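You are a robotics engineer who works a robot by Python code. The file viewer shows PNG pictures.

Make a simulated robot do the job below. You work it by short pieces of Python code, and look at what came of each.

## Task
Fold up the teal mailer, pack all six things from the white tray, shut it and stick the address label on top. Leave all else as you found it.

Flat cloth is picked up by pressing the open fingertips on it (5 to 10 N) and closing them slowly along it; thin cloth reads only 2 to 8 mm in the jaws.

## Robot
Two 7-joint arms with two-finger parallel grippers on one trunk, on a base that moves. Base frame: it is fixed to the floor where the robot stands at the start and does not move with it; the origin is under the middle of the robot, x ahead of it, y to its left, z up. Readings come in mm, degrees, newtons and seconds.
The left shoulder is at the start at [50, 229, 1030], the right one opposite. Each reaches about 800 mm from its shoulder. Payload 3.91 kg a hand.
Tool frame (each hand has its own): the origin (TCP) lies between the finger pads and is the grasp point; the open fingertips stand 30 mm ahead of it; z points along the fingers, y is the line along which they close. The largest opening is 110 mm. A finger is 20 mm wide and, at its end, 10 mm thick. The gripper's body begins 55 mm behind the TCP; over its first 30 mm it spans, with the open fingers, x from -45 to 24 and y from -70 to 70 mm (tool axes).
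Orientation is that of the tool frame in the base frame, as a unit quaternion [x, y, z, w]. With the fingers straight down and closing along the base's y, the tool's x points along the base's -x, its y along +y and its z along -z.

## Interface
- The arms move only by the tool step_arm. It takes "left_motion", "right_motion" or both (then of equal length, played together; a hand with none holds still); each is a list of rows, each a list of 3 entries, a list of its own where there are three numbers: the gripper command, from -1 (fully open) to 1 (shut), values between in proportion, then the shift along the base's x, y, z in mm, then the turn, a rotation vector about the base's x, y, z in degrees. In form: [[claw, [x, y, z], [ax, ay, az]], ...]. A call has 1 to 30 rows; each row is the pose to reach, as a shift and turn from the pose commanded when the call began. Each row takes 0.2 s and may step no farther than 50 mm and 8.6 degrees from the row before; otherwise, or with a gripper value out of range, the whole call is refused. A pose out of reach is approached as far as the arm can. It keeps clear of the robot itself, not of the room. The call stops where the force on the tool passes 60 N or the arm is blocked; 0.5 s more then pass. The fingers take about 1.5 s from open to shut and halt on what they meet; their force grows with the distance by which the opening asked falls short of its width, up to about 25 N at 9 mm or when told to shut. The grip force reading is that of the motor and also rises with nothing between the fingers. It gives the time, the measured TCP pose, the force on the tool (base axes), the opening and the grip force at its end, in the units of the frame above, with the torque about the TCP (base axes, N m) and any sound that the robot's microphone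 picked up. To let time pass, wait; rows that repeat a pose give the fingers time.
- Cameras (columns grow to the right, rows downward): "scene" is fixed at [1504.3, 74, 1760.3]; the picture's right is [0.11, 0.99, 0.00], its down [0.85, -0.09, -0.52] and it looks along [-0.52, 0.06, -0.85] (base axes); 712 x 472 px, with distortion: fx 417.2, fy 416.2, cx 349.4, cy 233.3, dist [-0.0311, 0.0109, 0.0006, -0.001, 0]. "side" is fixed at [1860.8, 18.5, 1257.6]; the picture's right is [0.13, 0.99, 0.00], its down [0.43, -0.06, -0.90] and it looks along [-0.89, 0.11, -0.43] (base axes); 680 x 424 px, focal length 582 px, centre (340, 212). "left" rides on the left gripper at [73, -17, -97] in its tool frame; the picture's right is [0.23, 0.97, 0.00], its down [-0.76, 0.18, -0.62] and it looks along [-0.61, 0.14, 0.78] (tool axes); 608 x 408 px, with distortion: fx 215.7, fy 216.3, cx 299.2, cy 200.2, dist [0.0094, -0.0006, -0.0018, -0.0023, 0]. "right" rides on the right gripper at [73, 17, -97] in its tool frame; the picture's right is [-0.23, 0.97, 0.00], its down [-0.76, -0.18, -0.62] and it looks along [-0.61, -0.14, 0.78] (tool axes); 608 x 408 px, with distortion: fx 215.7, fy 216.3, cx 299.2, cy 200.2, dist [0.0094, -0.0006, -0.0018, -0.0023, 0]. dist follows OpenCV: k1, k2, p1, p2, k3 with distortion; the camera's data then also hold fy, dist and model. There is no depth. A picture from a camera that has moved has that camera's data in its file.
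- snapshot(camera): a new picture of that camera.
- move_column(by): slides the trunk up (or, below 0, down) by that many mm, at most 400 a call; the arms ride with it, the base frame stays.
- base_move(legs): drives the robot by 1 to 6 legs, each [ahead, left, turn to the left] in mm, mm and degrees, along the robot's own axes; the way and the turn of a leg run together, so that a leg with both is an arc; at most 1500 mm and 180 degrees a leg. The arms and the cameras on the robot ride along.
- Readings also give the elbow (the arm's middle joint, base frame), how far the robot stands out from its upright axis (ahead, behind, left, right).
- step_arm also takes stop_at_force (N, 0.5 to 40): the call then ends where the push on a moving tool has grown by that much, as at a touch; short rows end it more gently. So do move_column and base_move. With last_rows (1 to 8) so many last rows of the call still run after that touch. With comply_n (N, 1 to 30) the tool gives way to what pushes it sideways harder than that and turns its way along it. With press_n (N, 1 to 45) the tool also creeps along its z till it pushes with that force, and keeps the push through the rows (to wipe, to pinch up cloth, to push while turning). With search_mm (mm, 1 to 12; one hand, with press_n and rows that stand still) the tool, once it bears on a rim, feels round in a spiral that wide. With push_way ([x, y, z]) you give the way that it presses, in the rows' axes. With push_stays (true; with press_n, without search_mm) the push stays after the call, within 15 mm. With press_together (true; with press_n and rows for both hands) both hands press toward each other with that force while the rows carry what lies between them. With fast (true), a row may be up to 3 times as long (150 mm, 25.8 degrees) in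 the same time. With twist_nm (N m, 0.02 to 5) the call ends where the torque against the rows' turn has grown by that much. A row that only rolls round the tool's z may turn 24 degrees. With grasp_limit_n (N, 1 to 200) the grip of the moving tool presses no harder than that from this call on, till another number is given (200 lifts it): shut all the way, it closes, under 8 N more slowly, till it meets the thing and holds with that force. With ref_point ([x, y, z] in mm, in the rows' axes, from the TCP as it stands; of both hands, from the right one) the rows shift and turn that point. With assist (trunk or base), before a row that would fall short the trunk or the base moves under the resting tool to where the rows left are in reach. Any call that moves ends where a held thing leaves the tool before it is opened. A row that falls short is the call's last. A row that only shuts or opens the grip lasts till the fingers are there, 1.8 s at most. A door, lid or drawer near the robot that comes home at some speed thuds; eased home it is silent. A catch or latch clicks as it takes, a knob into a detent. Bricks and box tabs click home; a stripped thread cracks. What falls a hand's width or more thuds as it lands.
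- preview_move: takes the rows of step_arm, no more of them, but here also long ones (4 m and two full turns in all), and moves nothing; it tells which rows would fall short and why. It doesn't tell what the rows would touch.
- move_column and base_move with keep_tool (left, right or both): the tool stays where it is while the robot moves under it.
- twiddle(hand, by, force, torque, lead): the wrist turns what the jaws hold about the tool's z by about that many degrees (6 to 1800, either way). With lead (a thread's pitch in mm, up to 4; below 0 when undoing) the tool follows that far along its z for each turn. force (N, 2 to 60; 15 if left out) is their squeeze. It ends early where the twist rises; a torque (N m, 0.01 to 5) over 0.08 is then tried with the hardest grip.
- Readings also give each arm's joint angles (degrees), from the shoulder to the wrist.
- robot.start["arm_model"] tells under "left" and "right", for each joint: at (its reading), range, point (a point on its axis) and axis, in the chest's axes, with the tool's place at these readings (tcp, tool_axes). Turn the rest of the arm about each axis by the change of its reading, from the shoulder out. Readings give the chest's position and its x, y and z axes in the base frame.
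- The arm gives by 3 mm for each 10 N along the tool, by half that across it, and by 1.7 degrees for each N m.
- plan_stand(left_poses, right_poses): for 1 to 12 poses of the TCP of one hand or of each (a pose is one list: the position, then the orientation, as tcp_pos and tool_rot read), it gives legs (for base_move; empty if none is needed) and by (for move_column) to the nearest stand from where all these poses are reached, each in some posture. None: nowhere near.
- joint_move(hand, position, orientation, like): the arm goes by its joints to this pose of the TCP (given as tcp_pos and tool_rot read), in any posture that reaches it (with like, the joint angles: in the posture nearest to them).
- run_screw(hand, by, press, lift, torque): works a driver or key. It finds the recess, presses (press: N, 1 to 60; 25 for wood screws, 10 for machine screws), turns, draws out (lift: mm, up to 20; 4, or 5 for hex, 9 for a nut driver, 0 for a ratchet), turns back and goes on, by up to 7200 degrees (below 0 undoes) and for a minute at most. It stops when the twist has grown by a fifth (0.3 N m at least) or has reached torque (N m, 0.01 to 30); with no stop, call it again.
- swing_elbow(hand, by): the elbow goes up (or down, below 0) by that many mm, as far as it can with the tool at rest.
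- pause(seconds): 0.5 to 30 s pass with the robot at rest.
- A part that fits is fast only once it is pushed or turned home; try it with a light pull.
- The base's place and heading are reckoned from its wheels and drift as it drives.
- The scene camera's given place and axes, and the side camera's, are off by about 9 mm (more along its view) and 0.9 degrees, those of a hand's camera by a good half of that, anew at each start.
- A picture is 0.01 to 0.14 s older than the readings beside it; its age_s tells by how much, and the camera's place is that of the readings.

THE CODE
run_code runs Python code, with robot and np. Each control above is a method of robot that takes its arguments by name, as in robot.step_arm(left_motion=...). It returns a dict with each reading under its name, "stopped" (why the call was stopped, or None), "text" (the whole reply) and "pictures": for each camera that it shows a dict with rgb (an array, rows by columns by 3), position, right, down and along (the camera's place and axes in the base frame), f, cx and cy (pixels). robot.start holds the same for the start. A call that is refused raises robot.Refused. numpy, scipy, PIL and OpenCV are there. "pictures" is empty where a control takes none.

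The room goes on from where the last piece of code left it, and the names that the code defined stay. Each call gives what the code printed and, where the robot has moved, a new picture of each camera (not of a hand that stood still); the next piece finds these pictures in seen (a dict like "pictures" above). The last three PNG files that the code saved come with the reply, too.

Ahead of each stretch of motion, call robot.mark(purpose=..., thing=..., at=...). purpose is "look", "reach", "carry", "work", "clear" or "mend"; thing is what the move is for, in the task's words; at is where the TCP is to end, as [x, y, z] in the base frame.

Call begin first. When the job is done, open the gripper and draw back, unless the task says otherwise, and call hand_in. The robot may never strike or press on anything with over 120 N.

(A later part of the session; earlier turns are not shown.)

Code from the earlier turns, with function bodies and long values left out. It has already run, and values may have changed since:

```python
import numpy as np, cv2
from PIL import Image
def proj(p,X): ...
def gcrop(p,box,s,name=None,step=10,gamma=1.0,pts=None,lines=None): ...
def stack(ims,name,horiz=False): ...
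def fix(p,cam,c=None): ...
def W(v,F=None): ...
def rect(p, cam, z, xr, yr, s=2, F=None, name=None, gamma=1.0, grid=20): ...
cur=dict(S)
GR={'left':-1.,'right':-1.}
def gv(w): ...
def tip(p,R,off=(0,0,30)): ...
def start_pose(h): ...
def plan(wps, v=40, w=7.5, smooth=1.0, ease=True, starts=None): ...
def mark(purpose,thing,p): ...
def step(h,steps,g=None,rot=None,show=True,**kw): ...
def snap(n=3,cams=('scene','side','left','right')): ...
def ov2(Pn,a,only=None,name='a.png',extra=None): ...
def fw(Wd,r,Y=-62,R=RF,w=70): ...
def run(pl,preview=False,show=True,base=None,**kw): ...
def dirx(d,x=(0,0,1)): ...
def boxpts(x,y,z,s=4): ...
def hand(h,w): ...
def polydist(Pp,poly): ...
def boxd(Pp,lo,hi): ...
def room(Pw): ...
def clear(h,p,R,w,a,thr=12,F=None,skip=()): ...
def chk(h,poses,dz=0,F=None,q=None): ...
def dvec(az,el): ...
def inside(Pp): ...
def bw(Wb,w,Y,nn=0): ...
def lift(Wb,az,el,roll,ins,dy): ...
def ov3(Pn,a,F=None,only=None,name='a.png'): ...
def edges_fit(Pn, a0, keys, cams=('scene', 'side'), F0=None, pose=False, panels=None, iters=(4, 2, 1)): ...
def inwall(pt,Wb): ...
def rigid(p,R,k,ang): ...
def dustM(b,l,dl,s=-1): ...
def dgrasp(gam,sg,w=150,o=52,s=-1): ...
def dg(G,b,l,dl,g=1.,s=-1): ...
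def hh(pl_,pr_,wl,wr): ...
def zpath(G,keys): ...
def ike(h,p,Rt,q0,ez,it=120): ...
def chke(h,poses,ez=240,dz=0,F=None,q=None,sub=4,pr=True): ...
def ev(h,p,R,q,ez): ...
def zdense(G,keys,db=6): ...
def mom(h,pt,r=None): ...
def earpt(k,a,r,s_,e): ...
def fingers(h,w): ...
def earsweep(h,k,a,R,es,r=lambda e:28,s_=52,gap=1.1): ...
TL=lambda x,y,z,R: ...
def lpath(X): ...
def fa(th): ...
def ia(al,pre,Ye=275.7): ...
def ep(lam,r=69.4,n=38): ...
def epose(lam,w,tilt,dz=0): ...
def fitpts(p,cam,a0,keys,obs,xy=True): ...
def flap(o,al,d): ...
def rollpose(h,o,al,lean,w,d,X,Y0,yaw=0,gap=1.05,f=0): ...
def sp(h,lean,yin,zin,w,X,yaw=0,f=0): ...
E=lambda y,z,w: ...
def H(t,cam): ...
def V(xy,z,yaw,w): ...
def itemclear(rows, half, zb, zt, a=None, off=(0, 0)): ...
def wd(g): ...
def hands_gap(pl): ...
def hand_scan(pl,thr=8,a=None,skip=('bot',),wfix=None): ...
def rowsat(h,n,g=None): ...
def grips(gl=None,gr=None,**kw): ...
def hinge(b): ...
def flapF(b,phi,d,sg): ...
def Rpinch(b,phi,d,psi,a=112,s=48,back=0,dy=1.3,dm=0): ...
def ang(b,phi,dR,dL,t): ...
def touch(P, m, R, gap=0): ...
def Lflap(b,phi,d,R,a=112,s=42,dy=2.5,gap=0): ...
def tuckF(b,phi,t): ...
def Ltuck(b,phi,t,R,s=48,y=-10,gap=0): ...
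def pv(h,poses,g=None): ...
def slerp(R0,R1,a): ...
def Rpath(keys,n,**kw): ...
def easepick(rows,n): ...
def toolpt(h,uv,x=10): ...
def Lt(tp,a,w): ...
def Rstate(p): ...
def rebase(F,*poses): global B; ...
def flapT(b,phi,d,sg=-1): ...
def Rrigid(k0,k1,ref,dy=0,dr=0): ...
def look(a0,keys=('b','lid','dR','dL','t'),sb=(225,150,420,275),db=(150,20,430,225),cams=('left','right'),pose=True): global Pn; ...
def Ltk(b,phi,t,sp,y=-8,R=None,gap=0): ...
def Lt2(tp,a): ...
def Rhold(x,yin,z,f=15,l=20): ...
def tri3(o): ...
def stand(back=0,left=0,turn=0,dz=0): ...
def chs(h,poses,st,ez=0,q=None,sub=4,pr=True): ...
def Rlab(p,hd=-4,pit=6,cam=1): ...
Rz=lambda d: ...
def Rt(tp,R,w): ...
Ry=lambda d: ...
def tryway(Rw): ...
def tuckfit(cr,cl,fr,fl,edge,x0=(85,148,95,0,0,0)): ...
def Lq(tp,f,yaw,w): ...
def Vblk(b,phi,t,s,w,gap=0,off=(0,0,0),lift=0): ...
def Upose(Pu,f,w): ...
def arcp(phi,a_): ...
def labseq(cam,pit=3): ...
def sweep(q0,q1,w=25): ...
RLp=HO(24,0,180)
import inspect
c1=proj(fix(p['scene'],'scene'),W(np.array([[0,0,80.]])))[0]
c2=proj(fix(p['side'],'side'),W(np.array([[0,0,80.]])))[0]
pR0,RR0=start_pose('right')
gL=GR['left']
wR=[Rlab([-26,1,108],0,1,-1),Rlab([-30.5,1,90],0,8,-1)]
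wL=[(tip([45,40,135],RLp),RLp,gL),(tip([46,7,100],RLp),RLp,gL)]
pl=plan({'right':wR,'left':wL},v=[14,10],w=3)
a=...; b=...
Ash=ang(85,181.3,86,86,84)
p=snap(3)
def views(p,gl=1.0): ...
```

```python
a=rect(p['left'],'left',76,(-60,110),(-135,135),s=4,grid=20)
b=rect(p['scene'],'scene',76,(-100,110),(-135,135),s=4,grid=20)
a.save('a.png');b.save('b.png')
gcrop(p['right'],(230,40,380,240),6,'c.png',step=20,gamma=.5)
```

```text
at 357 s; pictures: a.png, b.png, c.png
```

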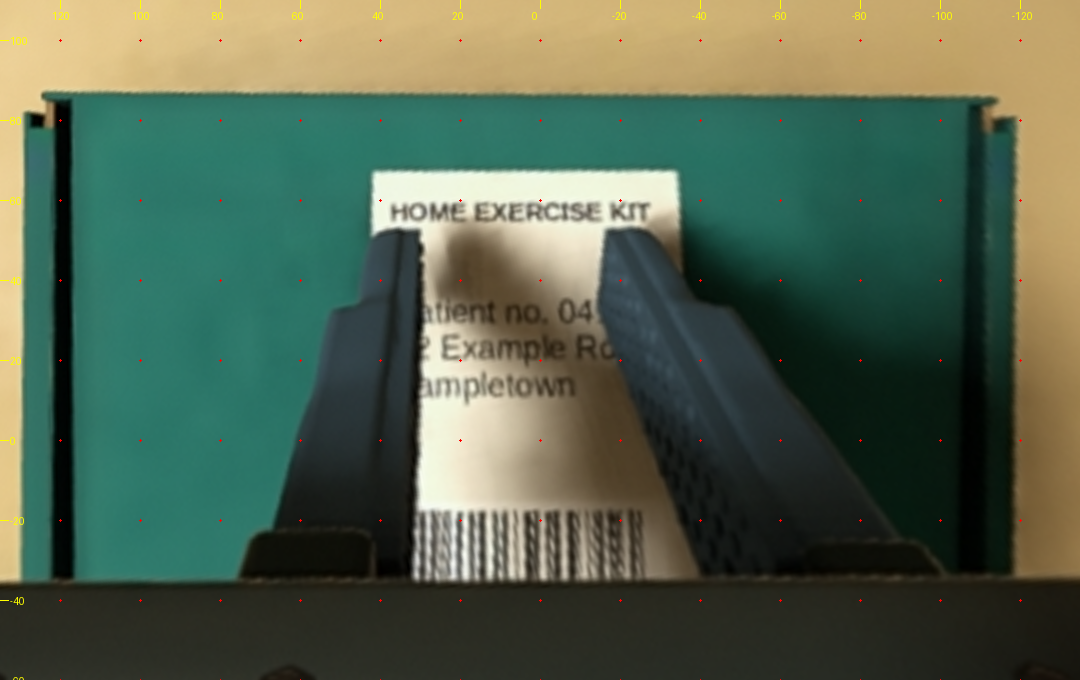

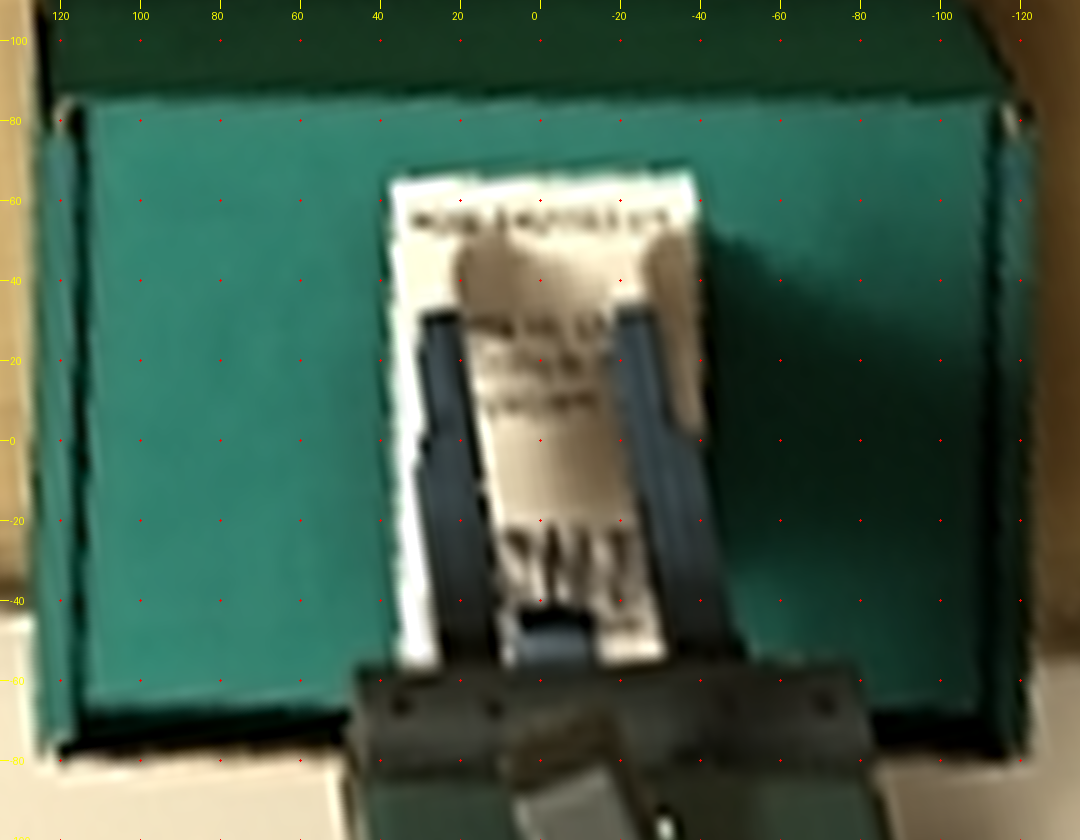

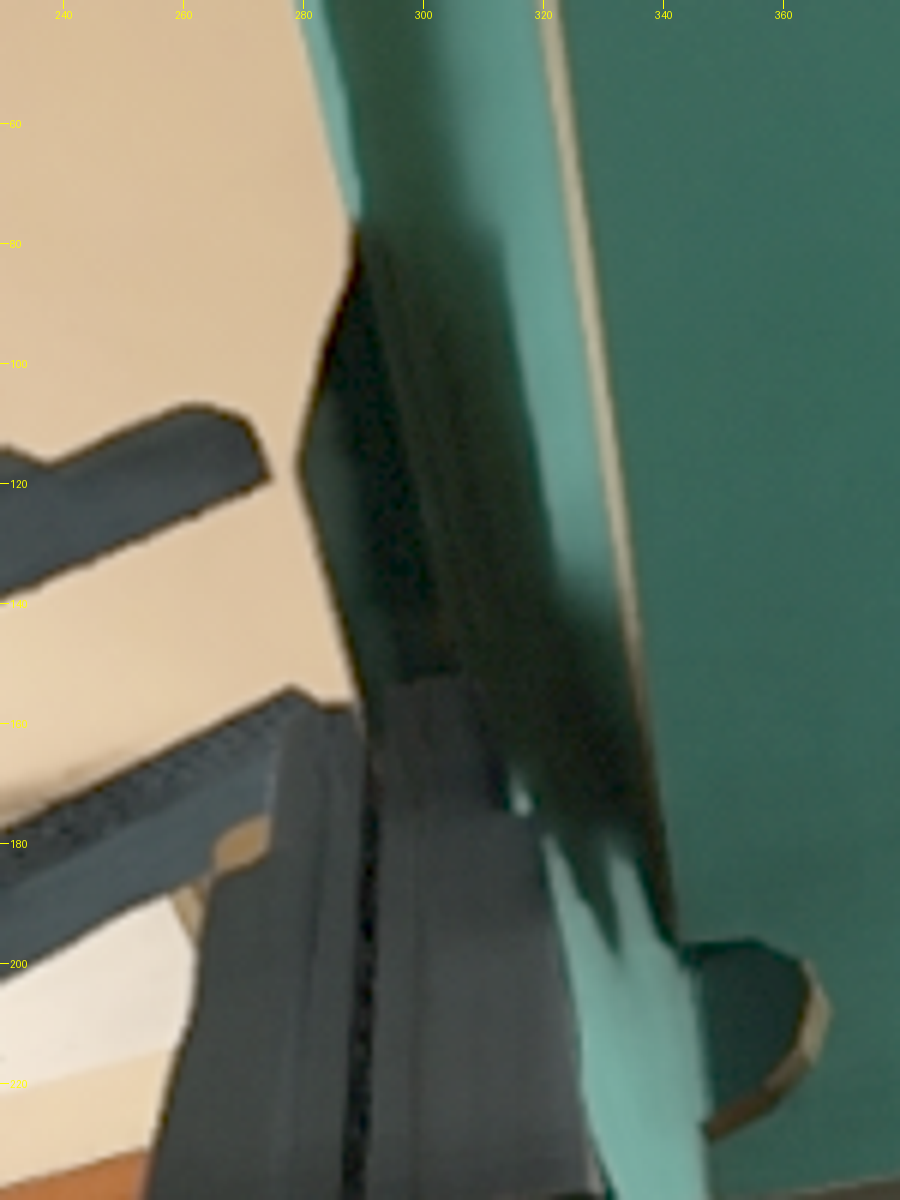

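```python
pp=tip([55,5,80],RLp)
mark('work','address label',pp)
pl=plan({'left':[(tip([55,5,85],RLp),RLp,gL)]},v=8)
r=run(pl,show=False)
r=step('left',[[0,0,0]]*6,press_n=9,push_way=[0,0,-1],push_stays=True)
p=snap(3);views(p)
```

```text
t 359.9 stopped: None
  left box [ 42.5   5.2 107.3] z [0.41, -0.0, -0.91] x [0.91, 0.0, 0.41] F [-1.5  0.5  8.6] w 36.3 gf 0.0 elb [-279.  171.  346.] q [84, 2, -101, 45, -104, 59, 45]
  right box [-57.9   1.8  95.5] z [0.99, 0.01, -0.15] x [0.01, -1.0, -0.0] F [ 2.2  0.5 -0.7] w 0.2 gf 24.6 elb [-333. -288.  150.] q [42, 3, -77, 78, -41, -74, 1]
  > left_mean force: [-1.5, 0.85, 5.14]
  > left_still pressing with: 9
  > right_mean force: [1.31, 0.04, -0.76]
  > left joints allow a turn about the tool's z of: [210.0, -130.0]
  > chest position: [260.4, 140.4, 1200.7]
  > stops so far: 2
at 360 s; pictures: scene, left, side, l.png, r.png, s.png
```

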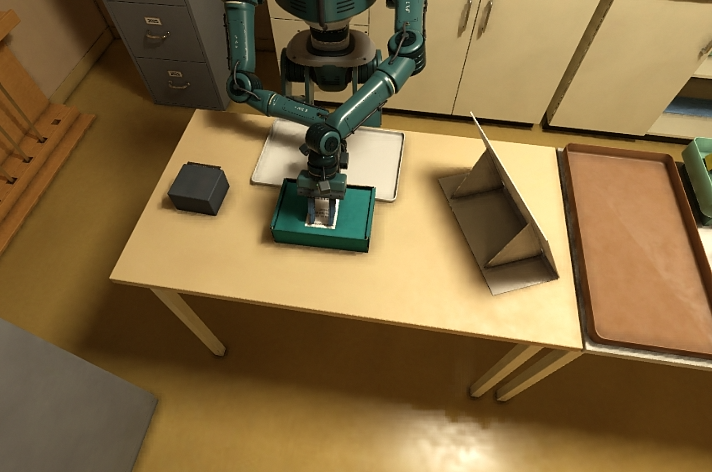

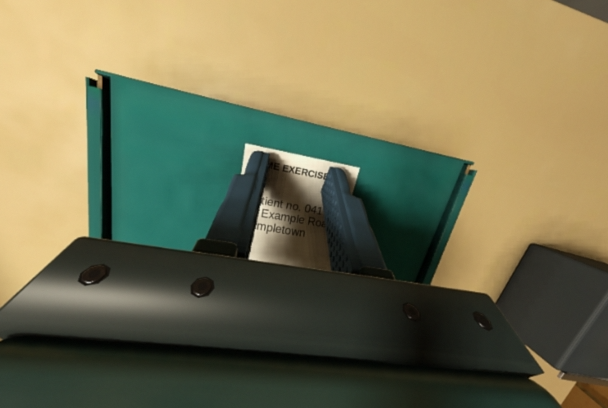

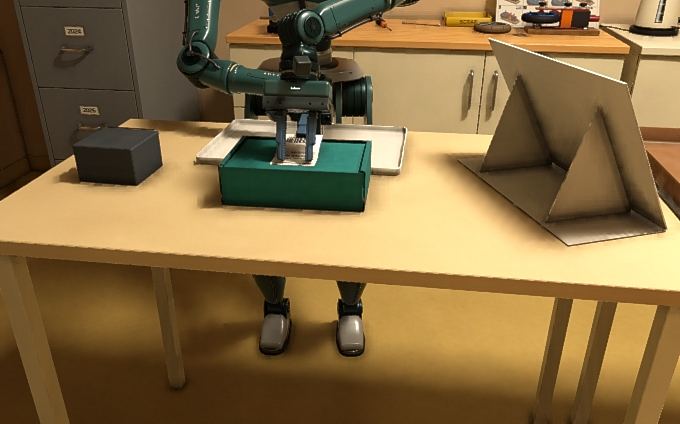

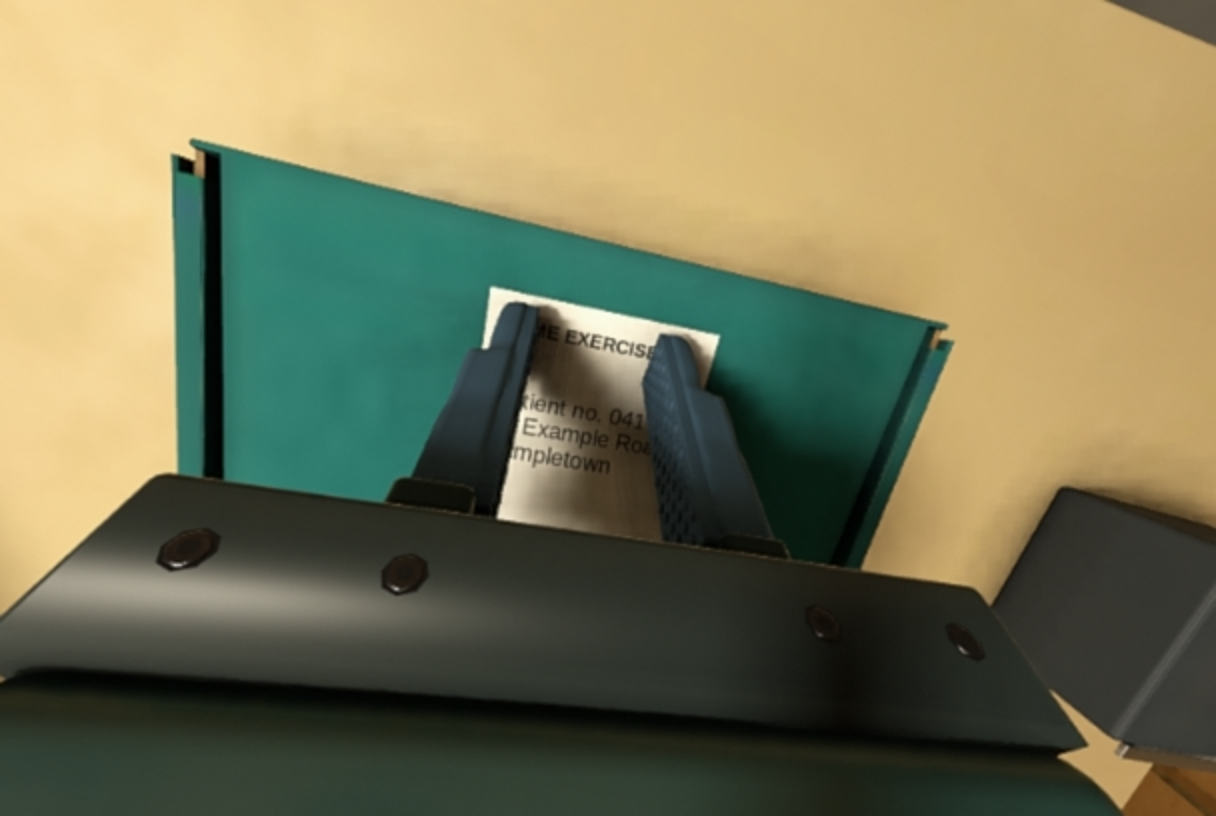

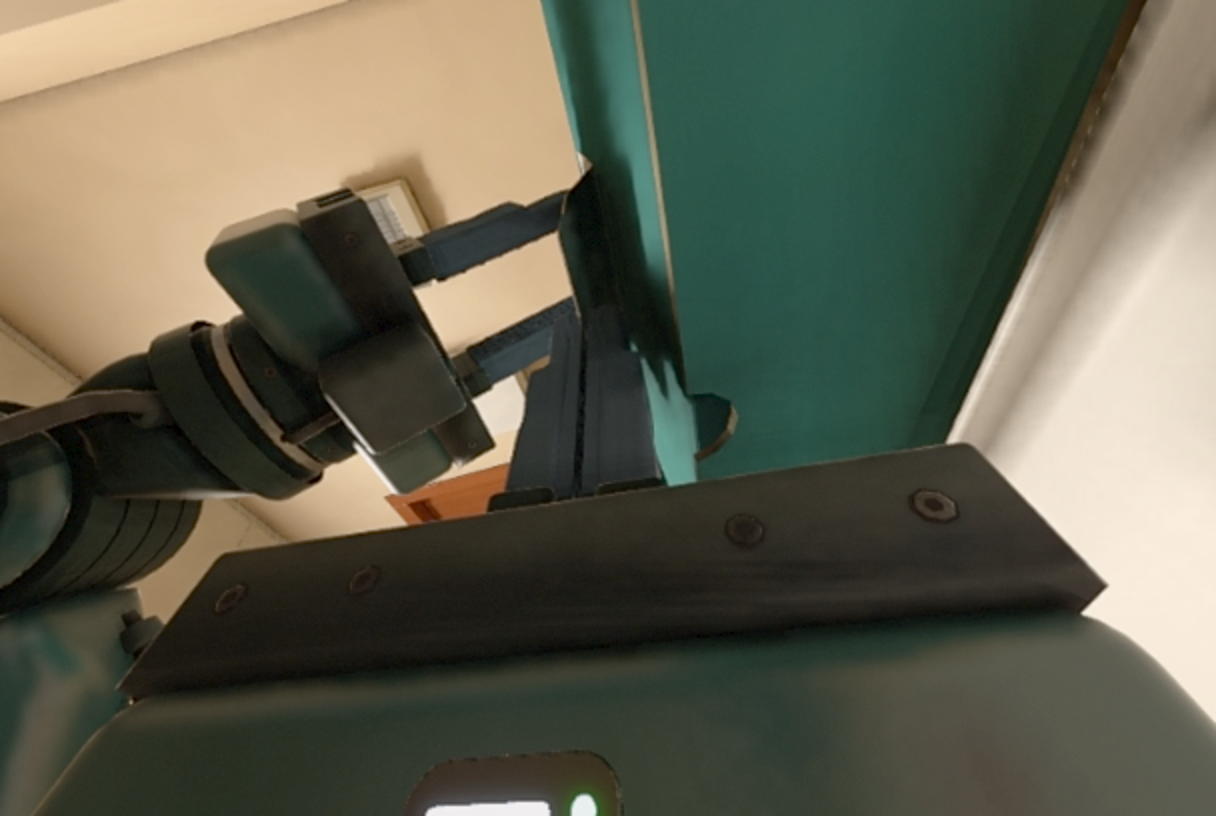

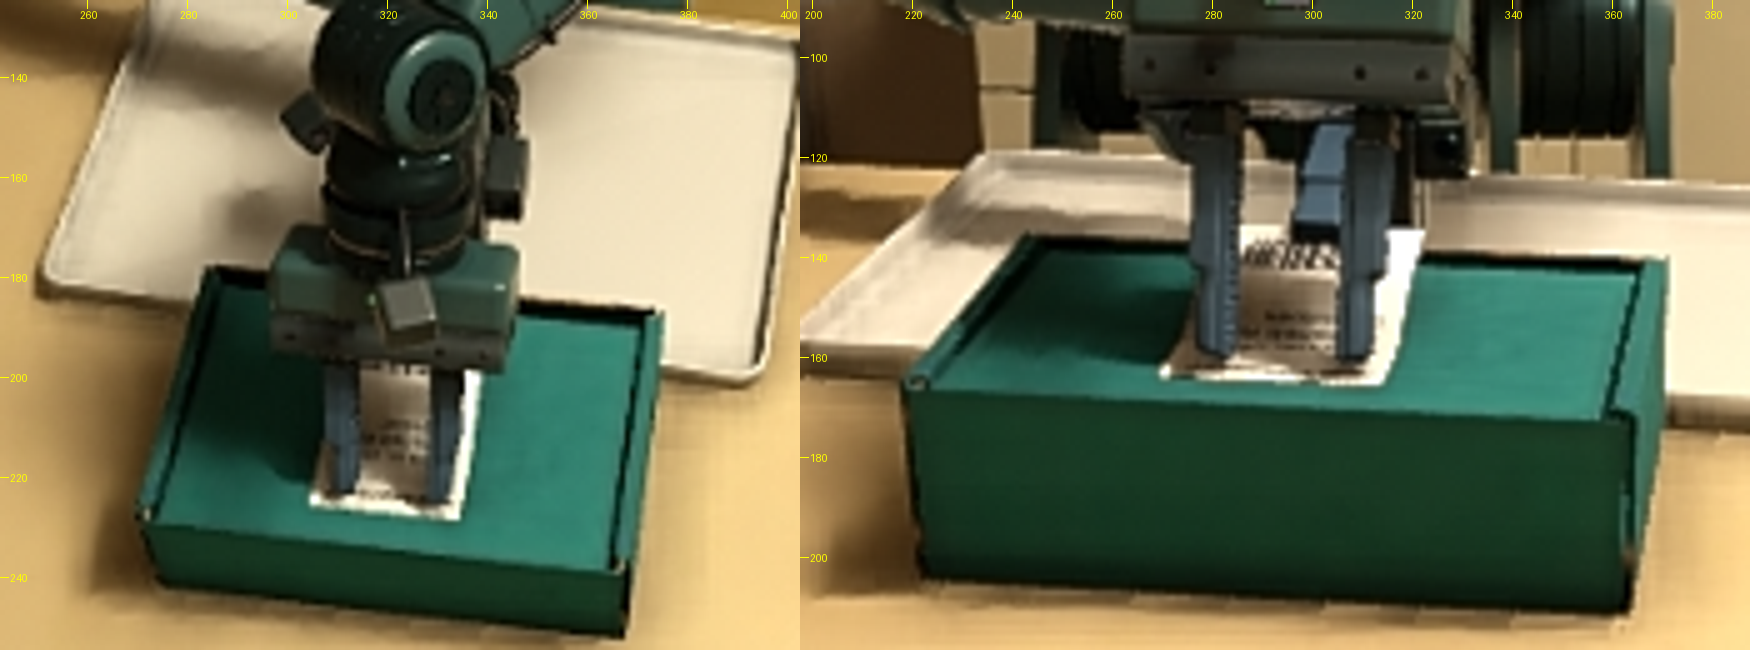

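```python
pR,RR=start_pose('right');t0=pR+RR@[0,0,30];print(t0)
g9=gv(9)
wR=[(tip(t0+[0,0,1.5],RR),RR,g9),(tip(t0+[-3,0,2.5],RR),RR,g9),(tip([-72,1,99],RR),RR,g9)]
for w_ in wR: print(clear('right',w_[0],w_[1],9,Ash,thr=6))
pl={'right':[wR[0],wR[0],wR[1]]+plan({'right':[wR[2]]},v=9,starts={'right':wR[1][:2]})['right']}
pl['right']=[(a,b,g9) for a,b,c in pl['right']]
mark('clear','address label',wR[2][0])
r=run(pl)
p=snap(3);views(p)
```

```text
[-28.2   2.   91.1]
[('fp', 'lid', 3.6)]
[('fp', 'lid', 4.7)]
[]
t 362.9 stopped: None
  left box [ 42.6   5.3 107.2] z [0.41, -0.0, -0.91] x [0.91, -0.0, 0.41] F [-1.9  1.1  9.1] w 36.3 gf 0.1 elb [-279.  170.  343.] q [84, 2, -101, 45, -103, 59, 44]
  right box [-101.7    0.9  103.2] z [0.99, 0.01, -0.14] x [0.01, -1.0, -0.0] F [ 0.4  0.1 -0.4] w 8.1 gf 0.0 elb [-344. -293.  145.] q [39, 5, -79, 87, -42, -81, -2]
  > left_still pressing with: 9
  > right joints allow a turn about the tool's z of: [140.0, -230.0]
  > chest position: [261.3, 140.3, 1201.1]
  > stops so far: 2
at 363 s; pictures: scene, right, side, l.png, r.png, s.png
```

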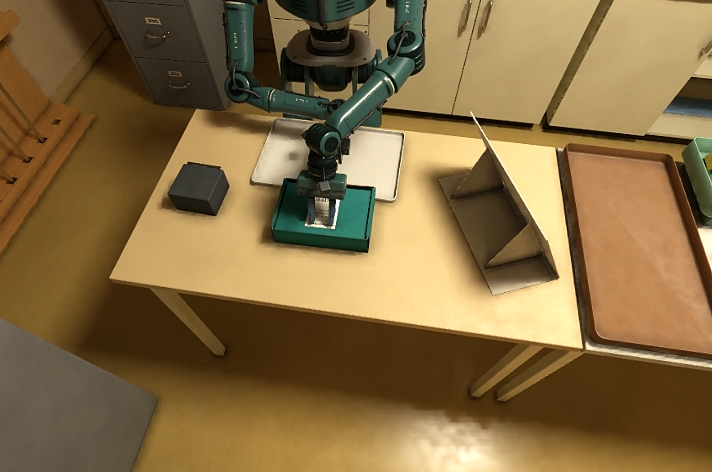

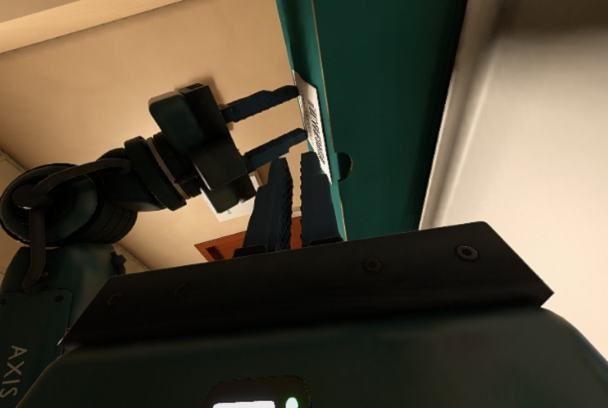

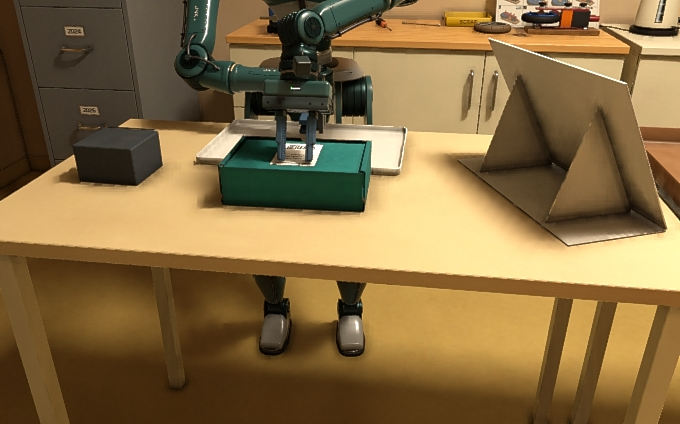

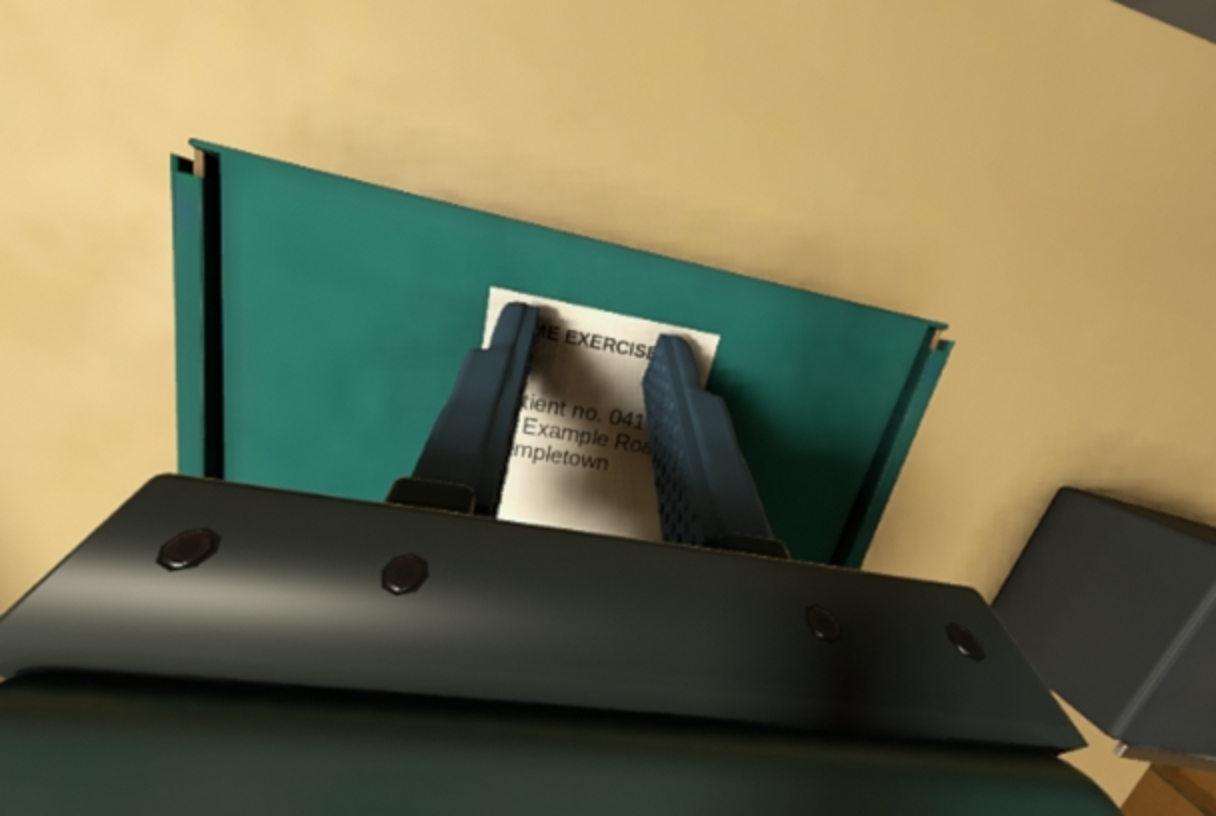

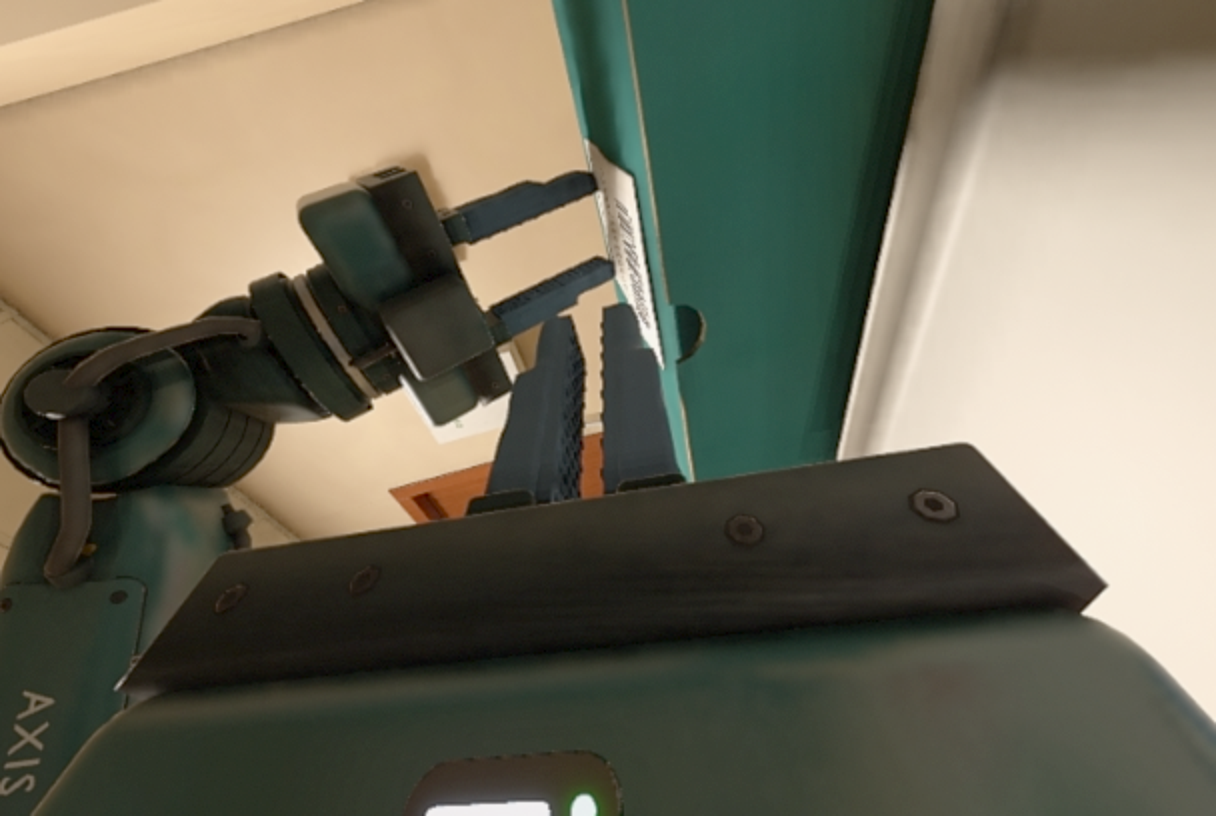

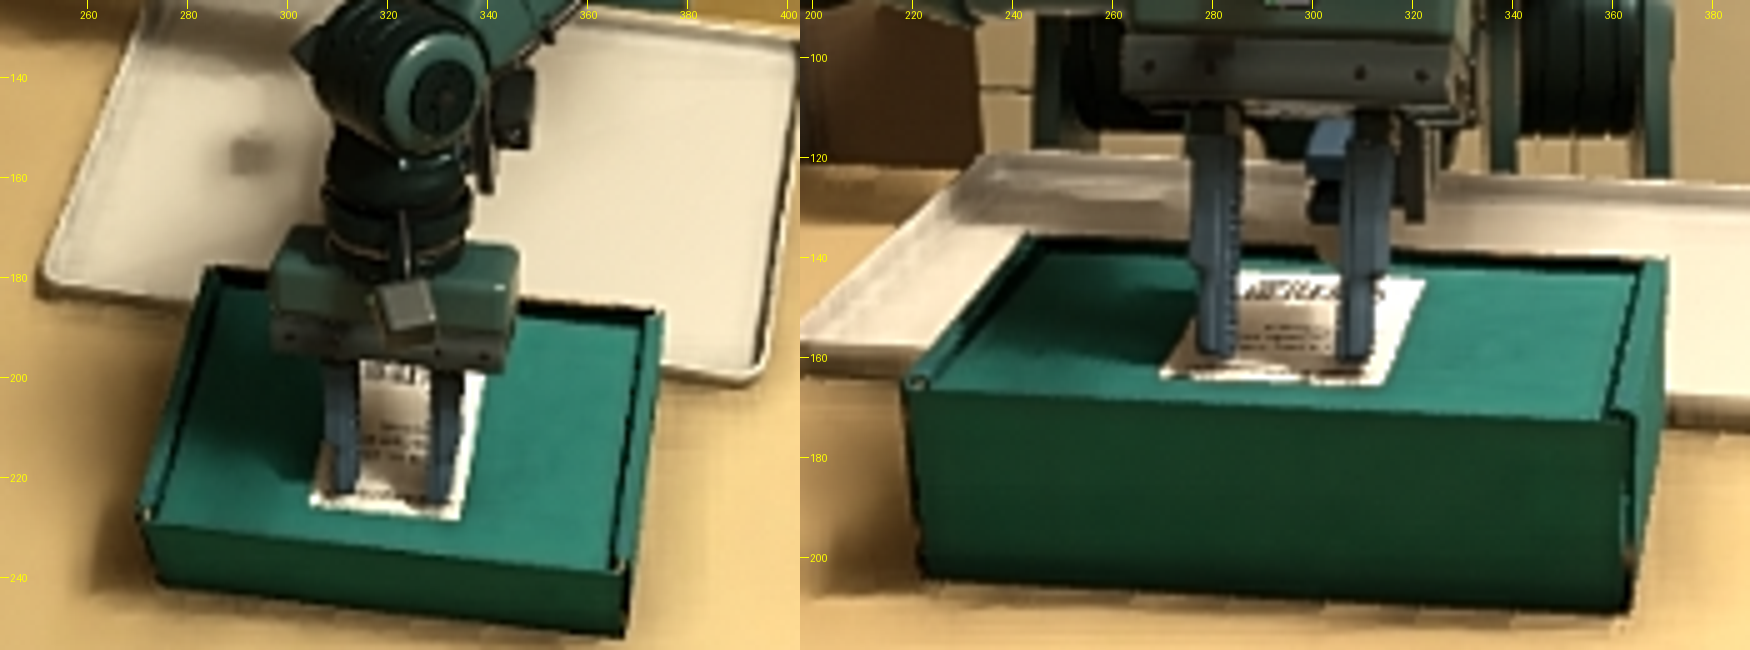

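```python
pL,RL=start_pose('left');tL=pL+RL@[0,0,30];print(tL)
def RW(t,hd,pit,w):
    a,b,_=Rlab(t,hd,pit,-1);return a,b,gv(w)
wR=[RW([-80,-15,112],2,8,14),RW([-105,-110,165],14,8,45),RW([-120,-170,200],22,8,70)]
wL=[(tip([52,5,92],RLp),RLp,gL),(tip([24,5,91],RLp),RLp,gL),(tip([19,5,85],RLp),RLp,gL)]
pl=plan({'right':wR,'left':wL},v=[12,30,24],w=6,smooth=.7)
print(len(pl['right']),hands_gap(pl))
for a,b in zip(pl['right'],pl['left']): print((a[0]+a[1]@[0,0,30]).round(1),round(wd(a[2])),(b[0]+b[1]@[0,0,30]).round(1),clear('right',a[0],a[1],wd(a[2]),Ash,thr=12))
run(pl,preview=True)
chke('right',wR,ez=155)
```

```text
[54.8  5.2 79.8]
11 [56, 57, 55, 55, 60, 61, 71, 87, 105, 119, 127]
[-74.   -2.8 102.1] 10 [54.1  5.1 82.8] []
[-77.9 -11.1 108.6] 13 [52.6  5.1 88.5] []
[-82.7 -25.9 118. ] 17 [48.7  5.  91.6] []
[-88.5 -47.7 130.2] 25 [42.4  5.  91.7] []
[-94.4 -70.3 142.8] 32 [35.7  5.  91.4] []
[-100.4  -92.8  155.4] 39 [29.1  5.  91.2] []
[-105.9 -113.8  167.3] 47 [24.2  5.  90.4] []
[-110.5 -132.3  178. ] 54 [22.1  5.  88.8] []
[-115.  -150.2  188.5] 62 [20.6  5.  87. ] []
[-118.4 -163.7  196.3] 67 [19.5  5.  85.6] []
[-120. -170.  200.] 70 [19.  5. 85.] []
11 every row is in reach
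[-110, -16, 116] q [42, 10, -83, 94, -39, -84, -1]  err 0.0 reach 446 elbO [-452, -284, 155] {}
[-134, -117, 169] q [30, 34, -66, 123, -34, -67, -13]  err 0.0 reach 328 elbO [-516, -411, 155] {}
[-148, -181, 204] q [11, 43, -39, 134, -18, -48, -29]  err 0.0 reach 275 elbO [-595, -460, 155] {}
at 363 s; pictures: scene, side
```

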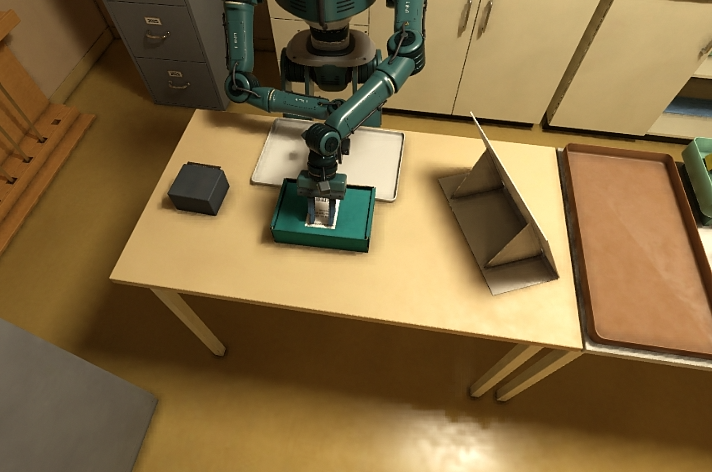

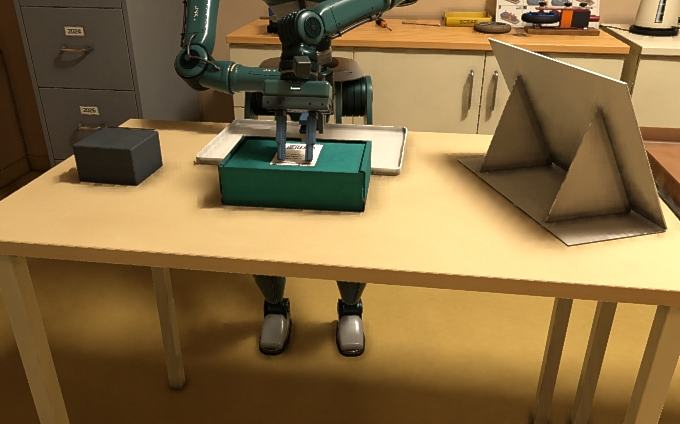

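```python
wR=[RW([-78,-15,112],2,8,14),RW([-85,-110,168],10,8,45),RW([-90,-175,210],16,8,70)]
wL=[(tip([52,5,95],RLp),RLp,gL),(tip([24,5,94],RLp),RLp,gL),(tip([19,5,88],RLp),RLp,gL)]
pl=plan({'right':wR,'left':wL},v=[12,30,24],w=6,smooth=.7)
print(hands_gap(pl))
rr=run(pl,preview=True)
assert 'every row' in rr['text']
mark('work','address label',tip([19,5,79],RLp))
r=run(pl)
if not r['stopped']:
    r=step('left',[[0,0,0]]*7,press_n=10,push_way=[0,0,-1])
p=snap(3);views(p)
```

```text
[56, 57, 52, 50, 48, 50, 62, 79, 98, 114, 121]
11 every row is in reach
t 366.3 stopped: None
  left box [  7.3   4.7 110. ] z [0.4, -0.0, -0.92] x [0.92, -0.0, 0.4] F [-0.5  0.5  0.7] w 36.3 gf 0.1 elb [-278.  207.  350.] q [86, 9, -103, 61, -107, 61, 55]
  right box [-116.9 -183.7  215.8] z [0.95, 0.27, -0.14] x [0.27, -0.96, -0.04] F [ 0.3 -0.9  0.3] w 69.7 gf 0.0 elb [-381. -523.  230.] q [42, 52, -69, 130, -22, -62, -6]
  > left joints allow a turn about the tool's z of: [220.0, -120.0]
  > right joints allow a turn about the tool's z of: [220.0, -210.0]
  > chest position: [262.2, 140.6, 1202.3]
  > stops so far: 2
t 367.9 stopped: None
  left box [  6.6   4.4 105.6] z [0.41, -0.0, -0.91] x [0.91, -0.0, 0.41] F [-1.7 -0.   9.4] w 36.2 gf 0.0 elb [-281.  207.  351.] q [85, 9, -103, 61, -108, 60, 55]
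  right box [-118.9 -184.7  213.9] z [0.95, 0.27, -0.14] x [0.27, -0.96, -0.04] F [ 0.9  0.3 -0.3] w 69.7 gf 0.0 elb [-381. -523.  230.] q [42, 52, -69, 130, -22, -62, -6]
  > left_mean force: [-0.88, 0.1, 7.53]
  > right_mean force: [0.19, 0.0, 0.27]
  > left joints allow a turn about the tool's z of: [230.0, -120.0]
  > chest position: [261.5, 141.2, 1201.4]
  > stops so far: 2
at 368 s; pictures: scene, right, left, side, l.png, r.png, s.png
```

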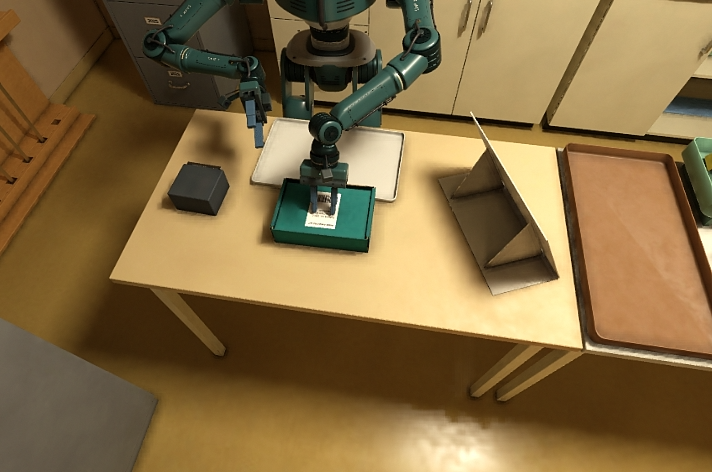

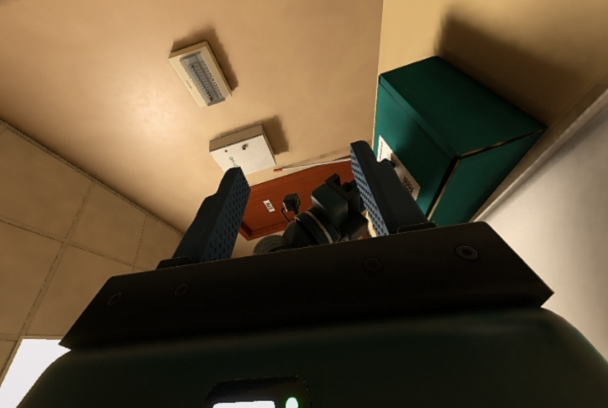

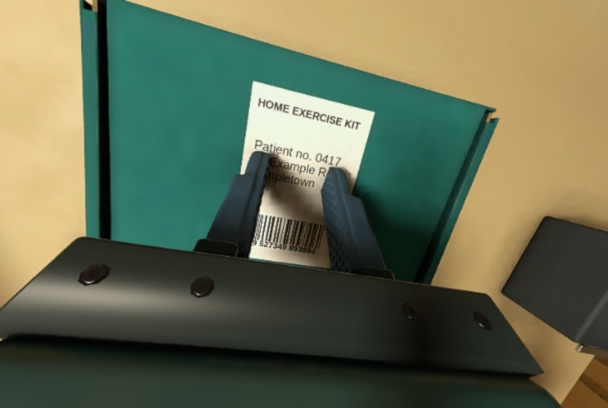

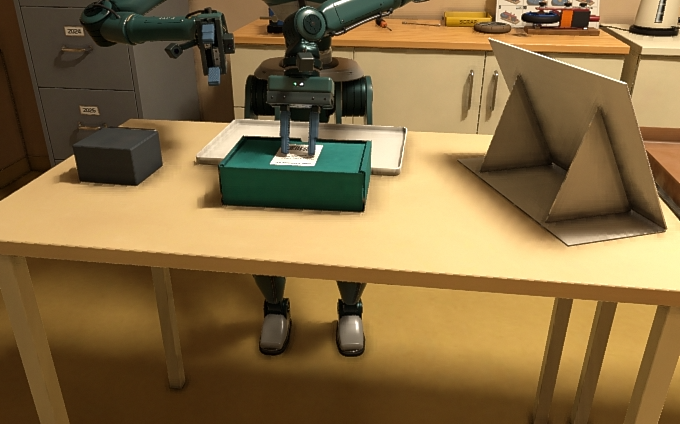

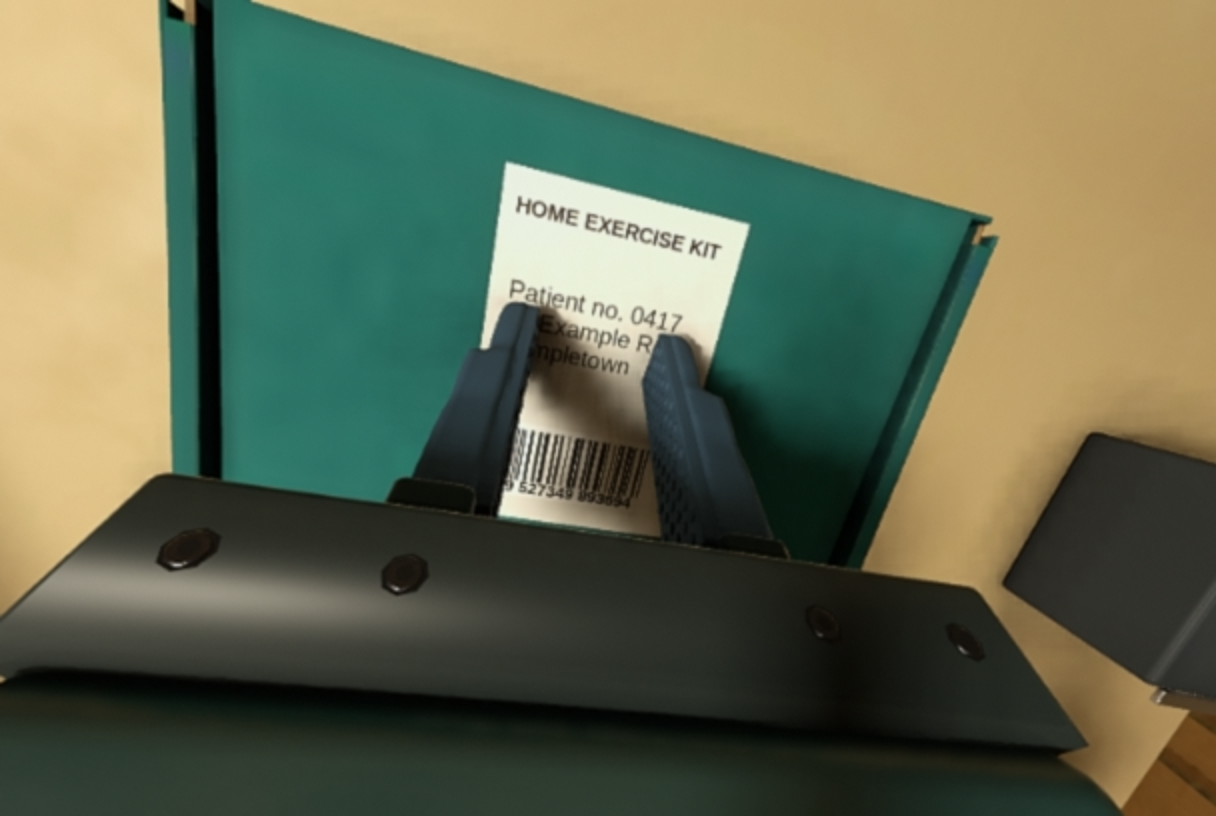

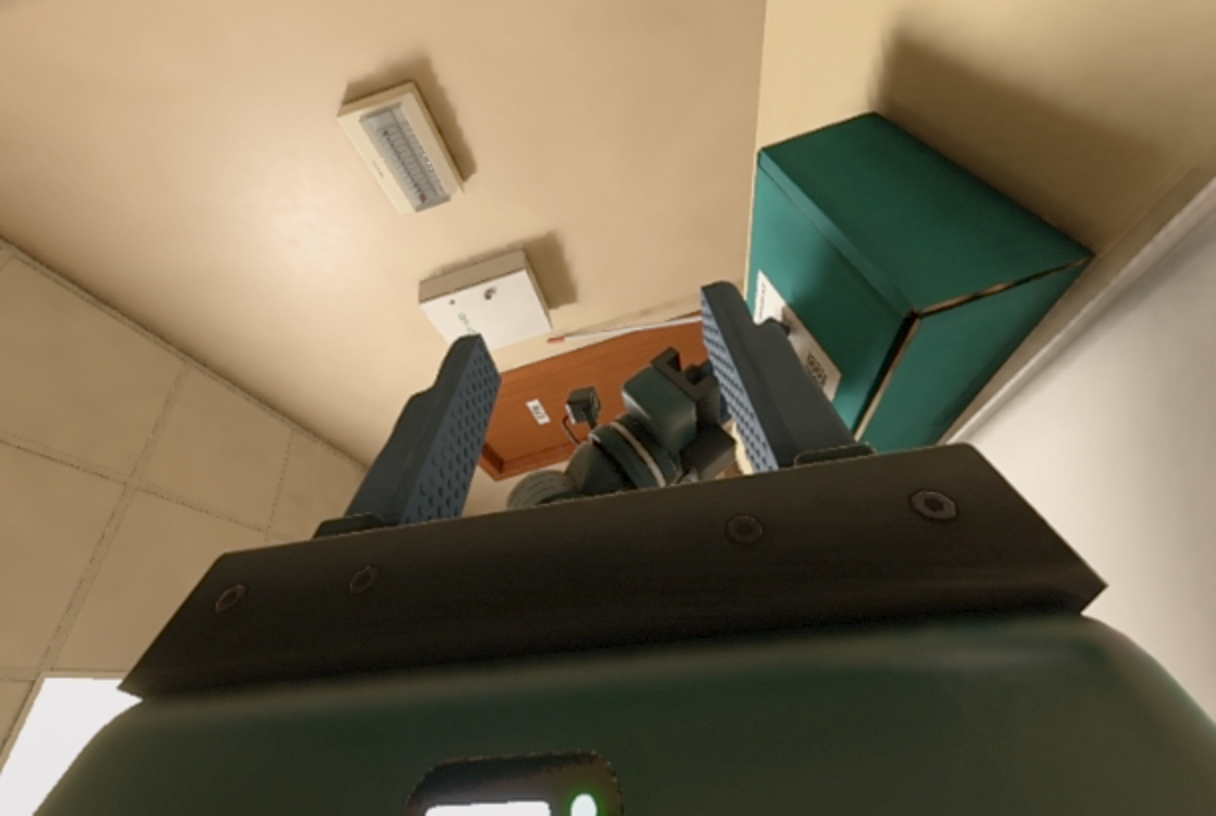

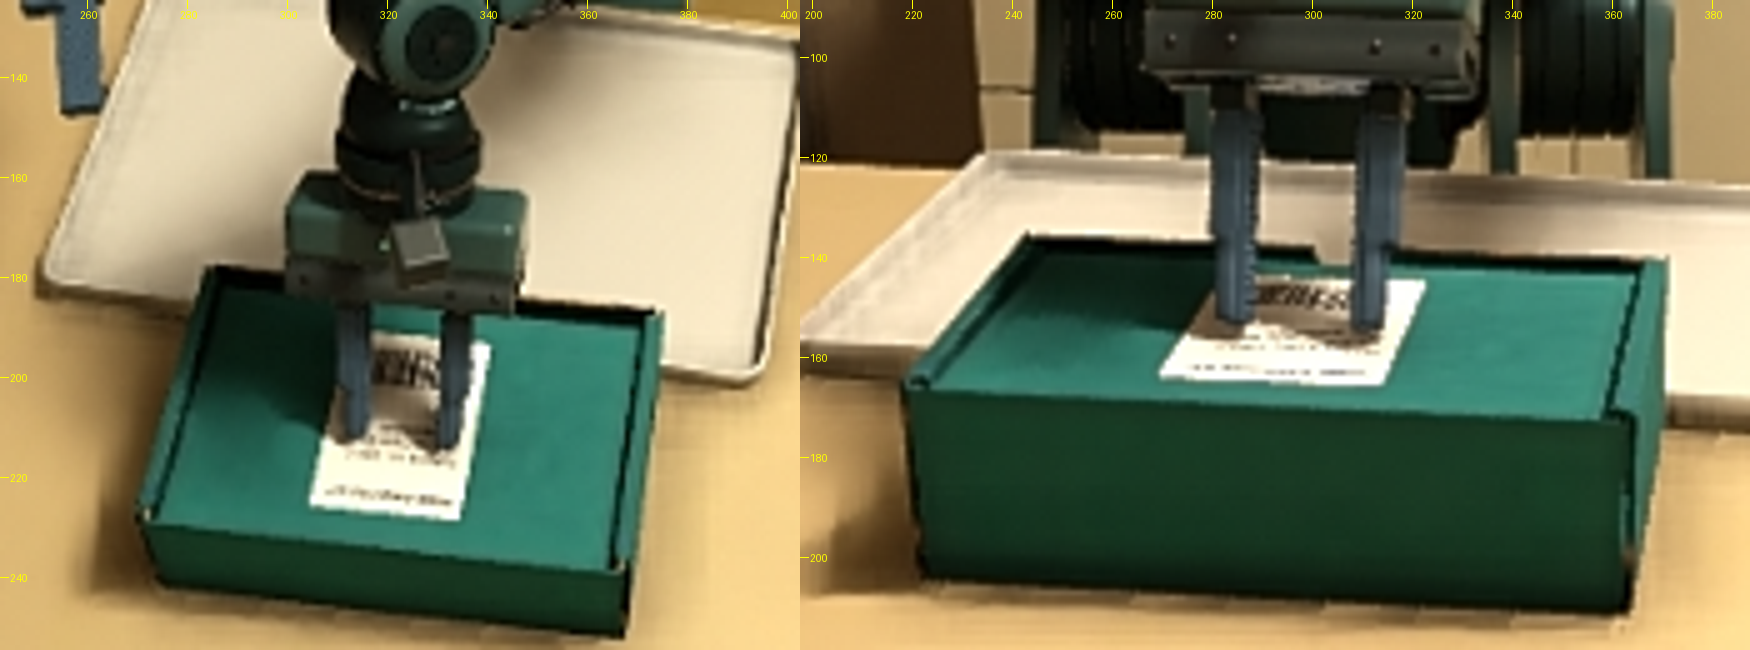

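```python
P_mid=p
wL=[(tip([17,5,92],RLp),RLp,gL),(tip([-16,5,92],RLp),RLp,gL),(tip([-21,5,86],RLp),RLp,gL)]
pl=plan({'left':wL},v=[10,18,8],w=6,smooth=.7)
mark('work','address label',tip([-21,5,77],RLp))
r=run(pl,show=False)
print(start_pose('left')[0],cur['left_force'])
if not r['stopped']:
    r=step('left',[[0,0,0]]*7,press_n=10,push_way=[0,0,-1],push_stays=True)
p=snap(3);views(p)
```

```text
[-33.5   5.3 108.1] [1.1, -0.1, 0.0]
t 371.1 stopped: None
  left box [-32.8   5.  105. ] z [0.41, 0.0, -0.91] x [0.91, 0.0, 0.41] F [-0.5  1.6  8.3] w 35.9 gf 0.0 elb [-287.  235.  359.] q [86, 14, -104, 75, -112, 63, 65]
  right box [-118.5 -183.8  213.8] z [0.95, 0.27, -0.14] x [0.27, -0.96, -0.04] F [-0.3 -0.2  0.7] w 69.7 gf 0.0 elb [-381. -523.  230.] q [42, 52, -69, 130, -22, -62, -6]
  > left_mean force: [-1.2, 1.83, 8.41]
  > left_still pressing with: 10
  > right_mean force: [-0.03, -0.14, 0.18]
  > left joints allow a turn about the tool's z of: [240.0, -140.0]
  > chest position: [262.3, 141.9, 1200.9]
  > stops so far: 2
at 371 s; pictures: scene, left, side, l.png, r.png, s.png
```

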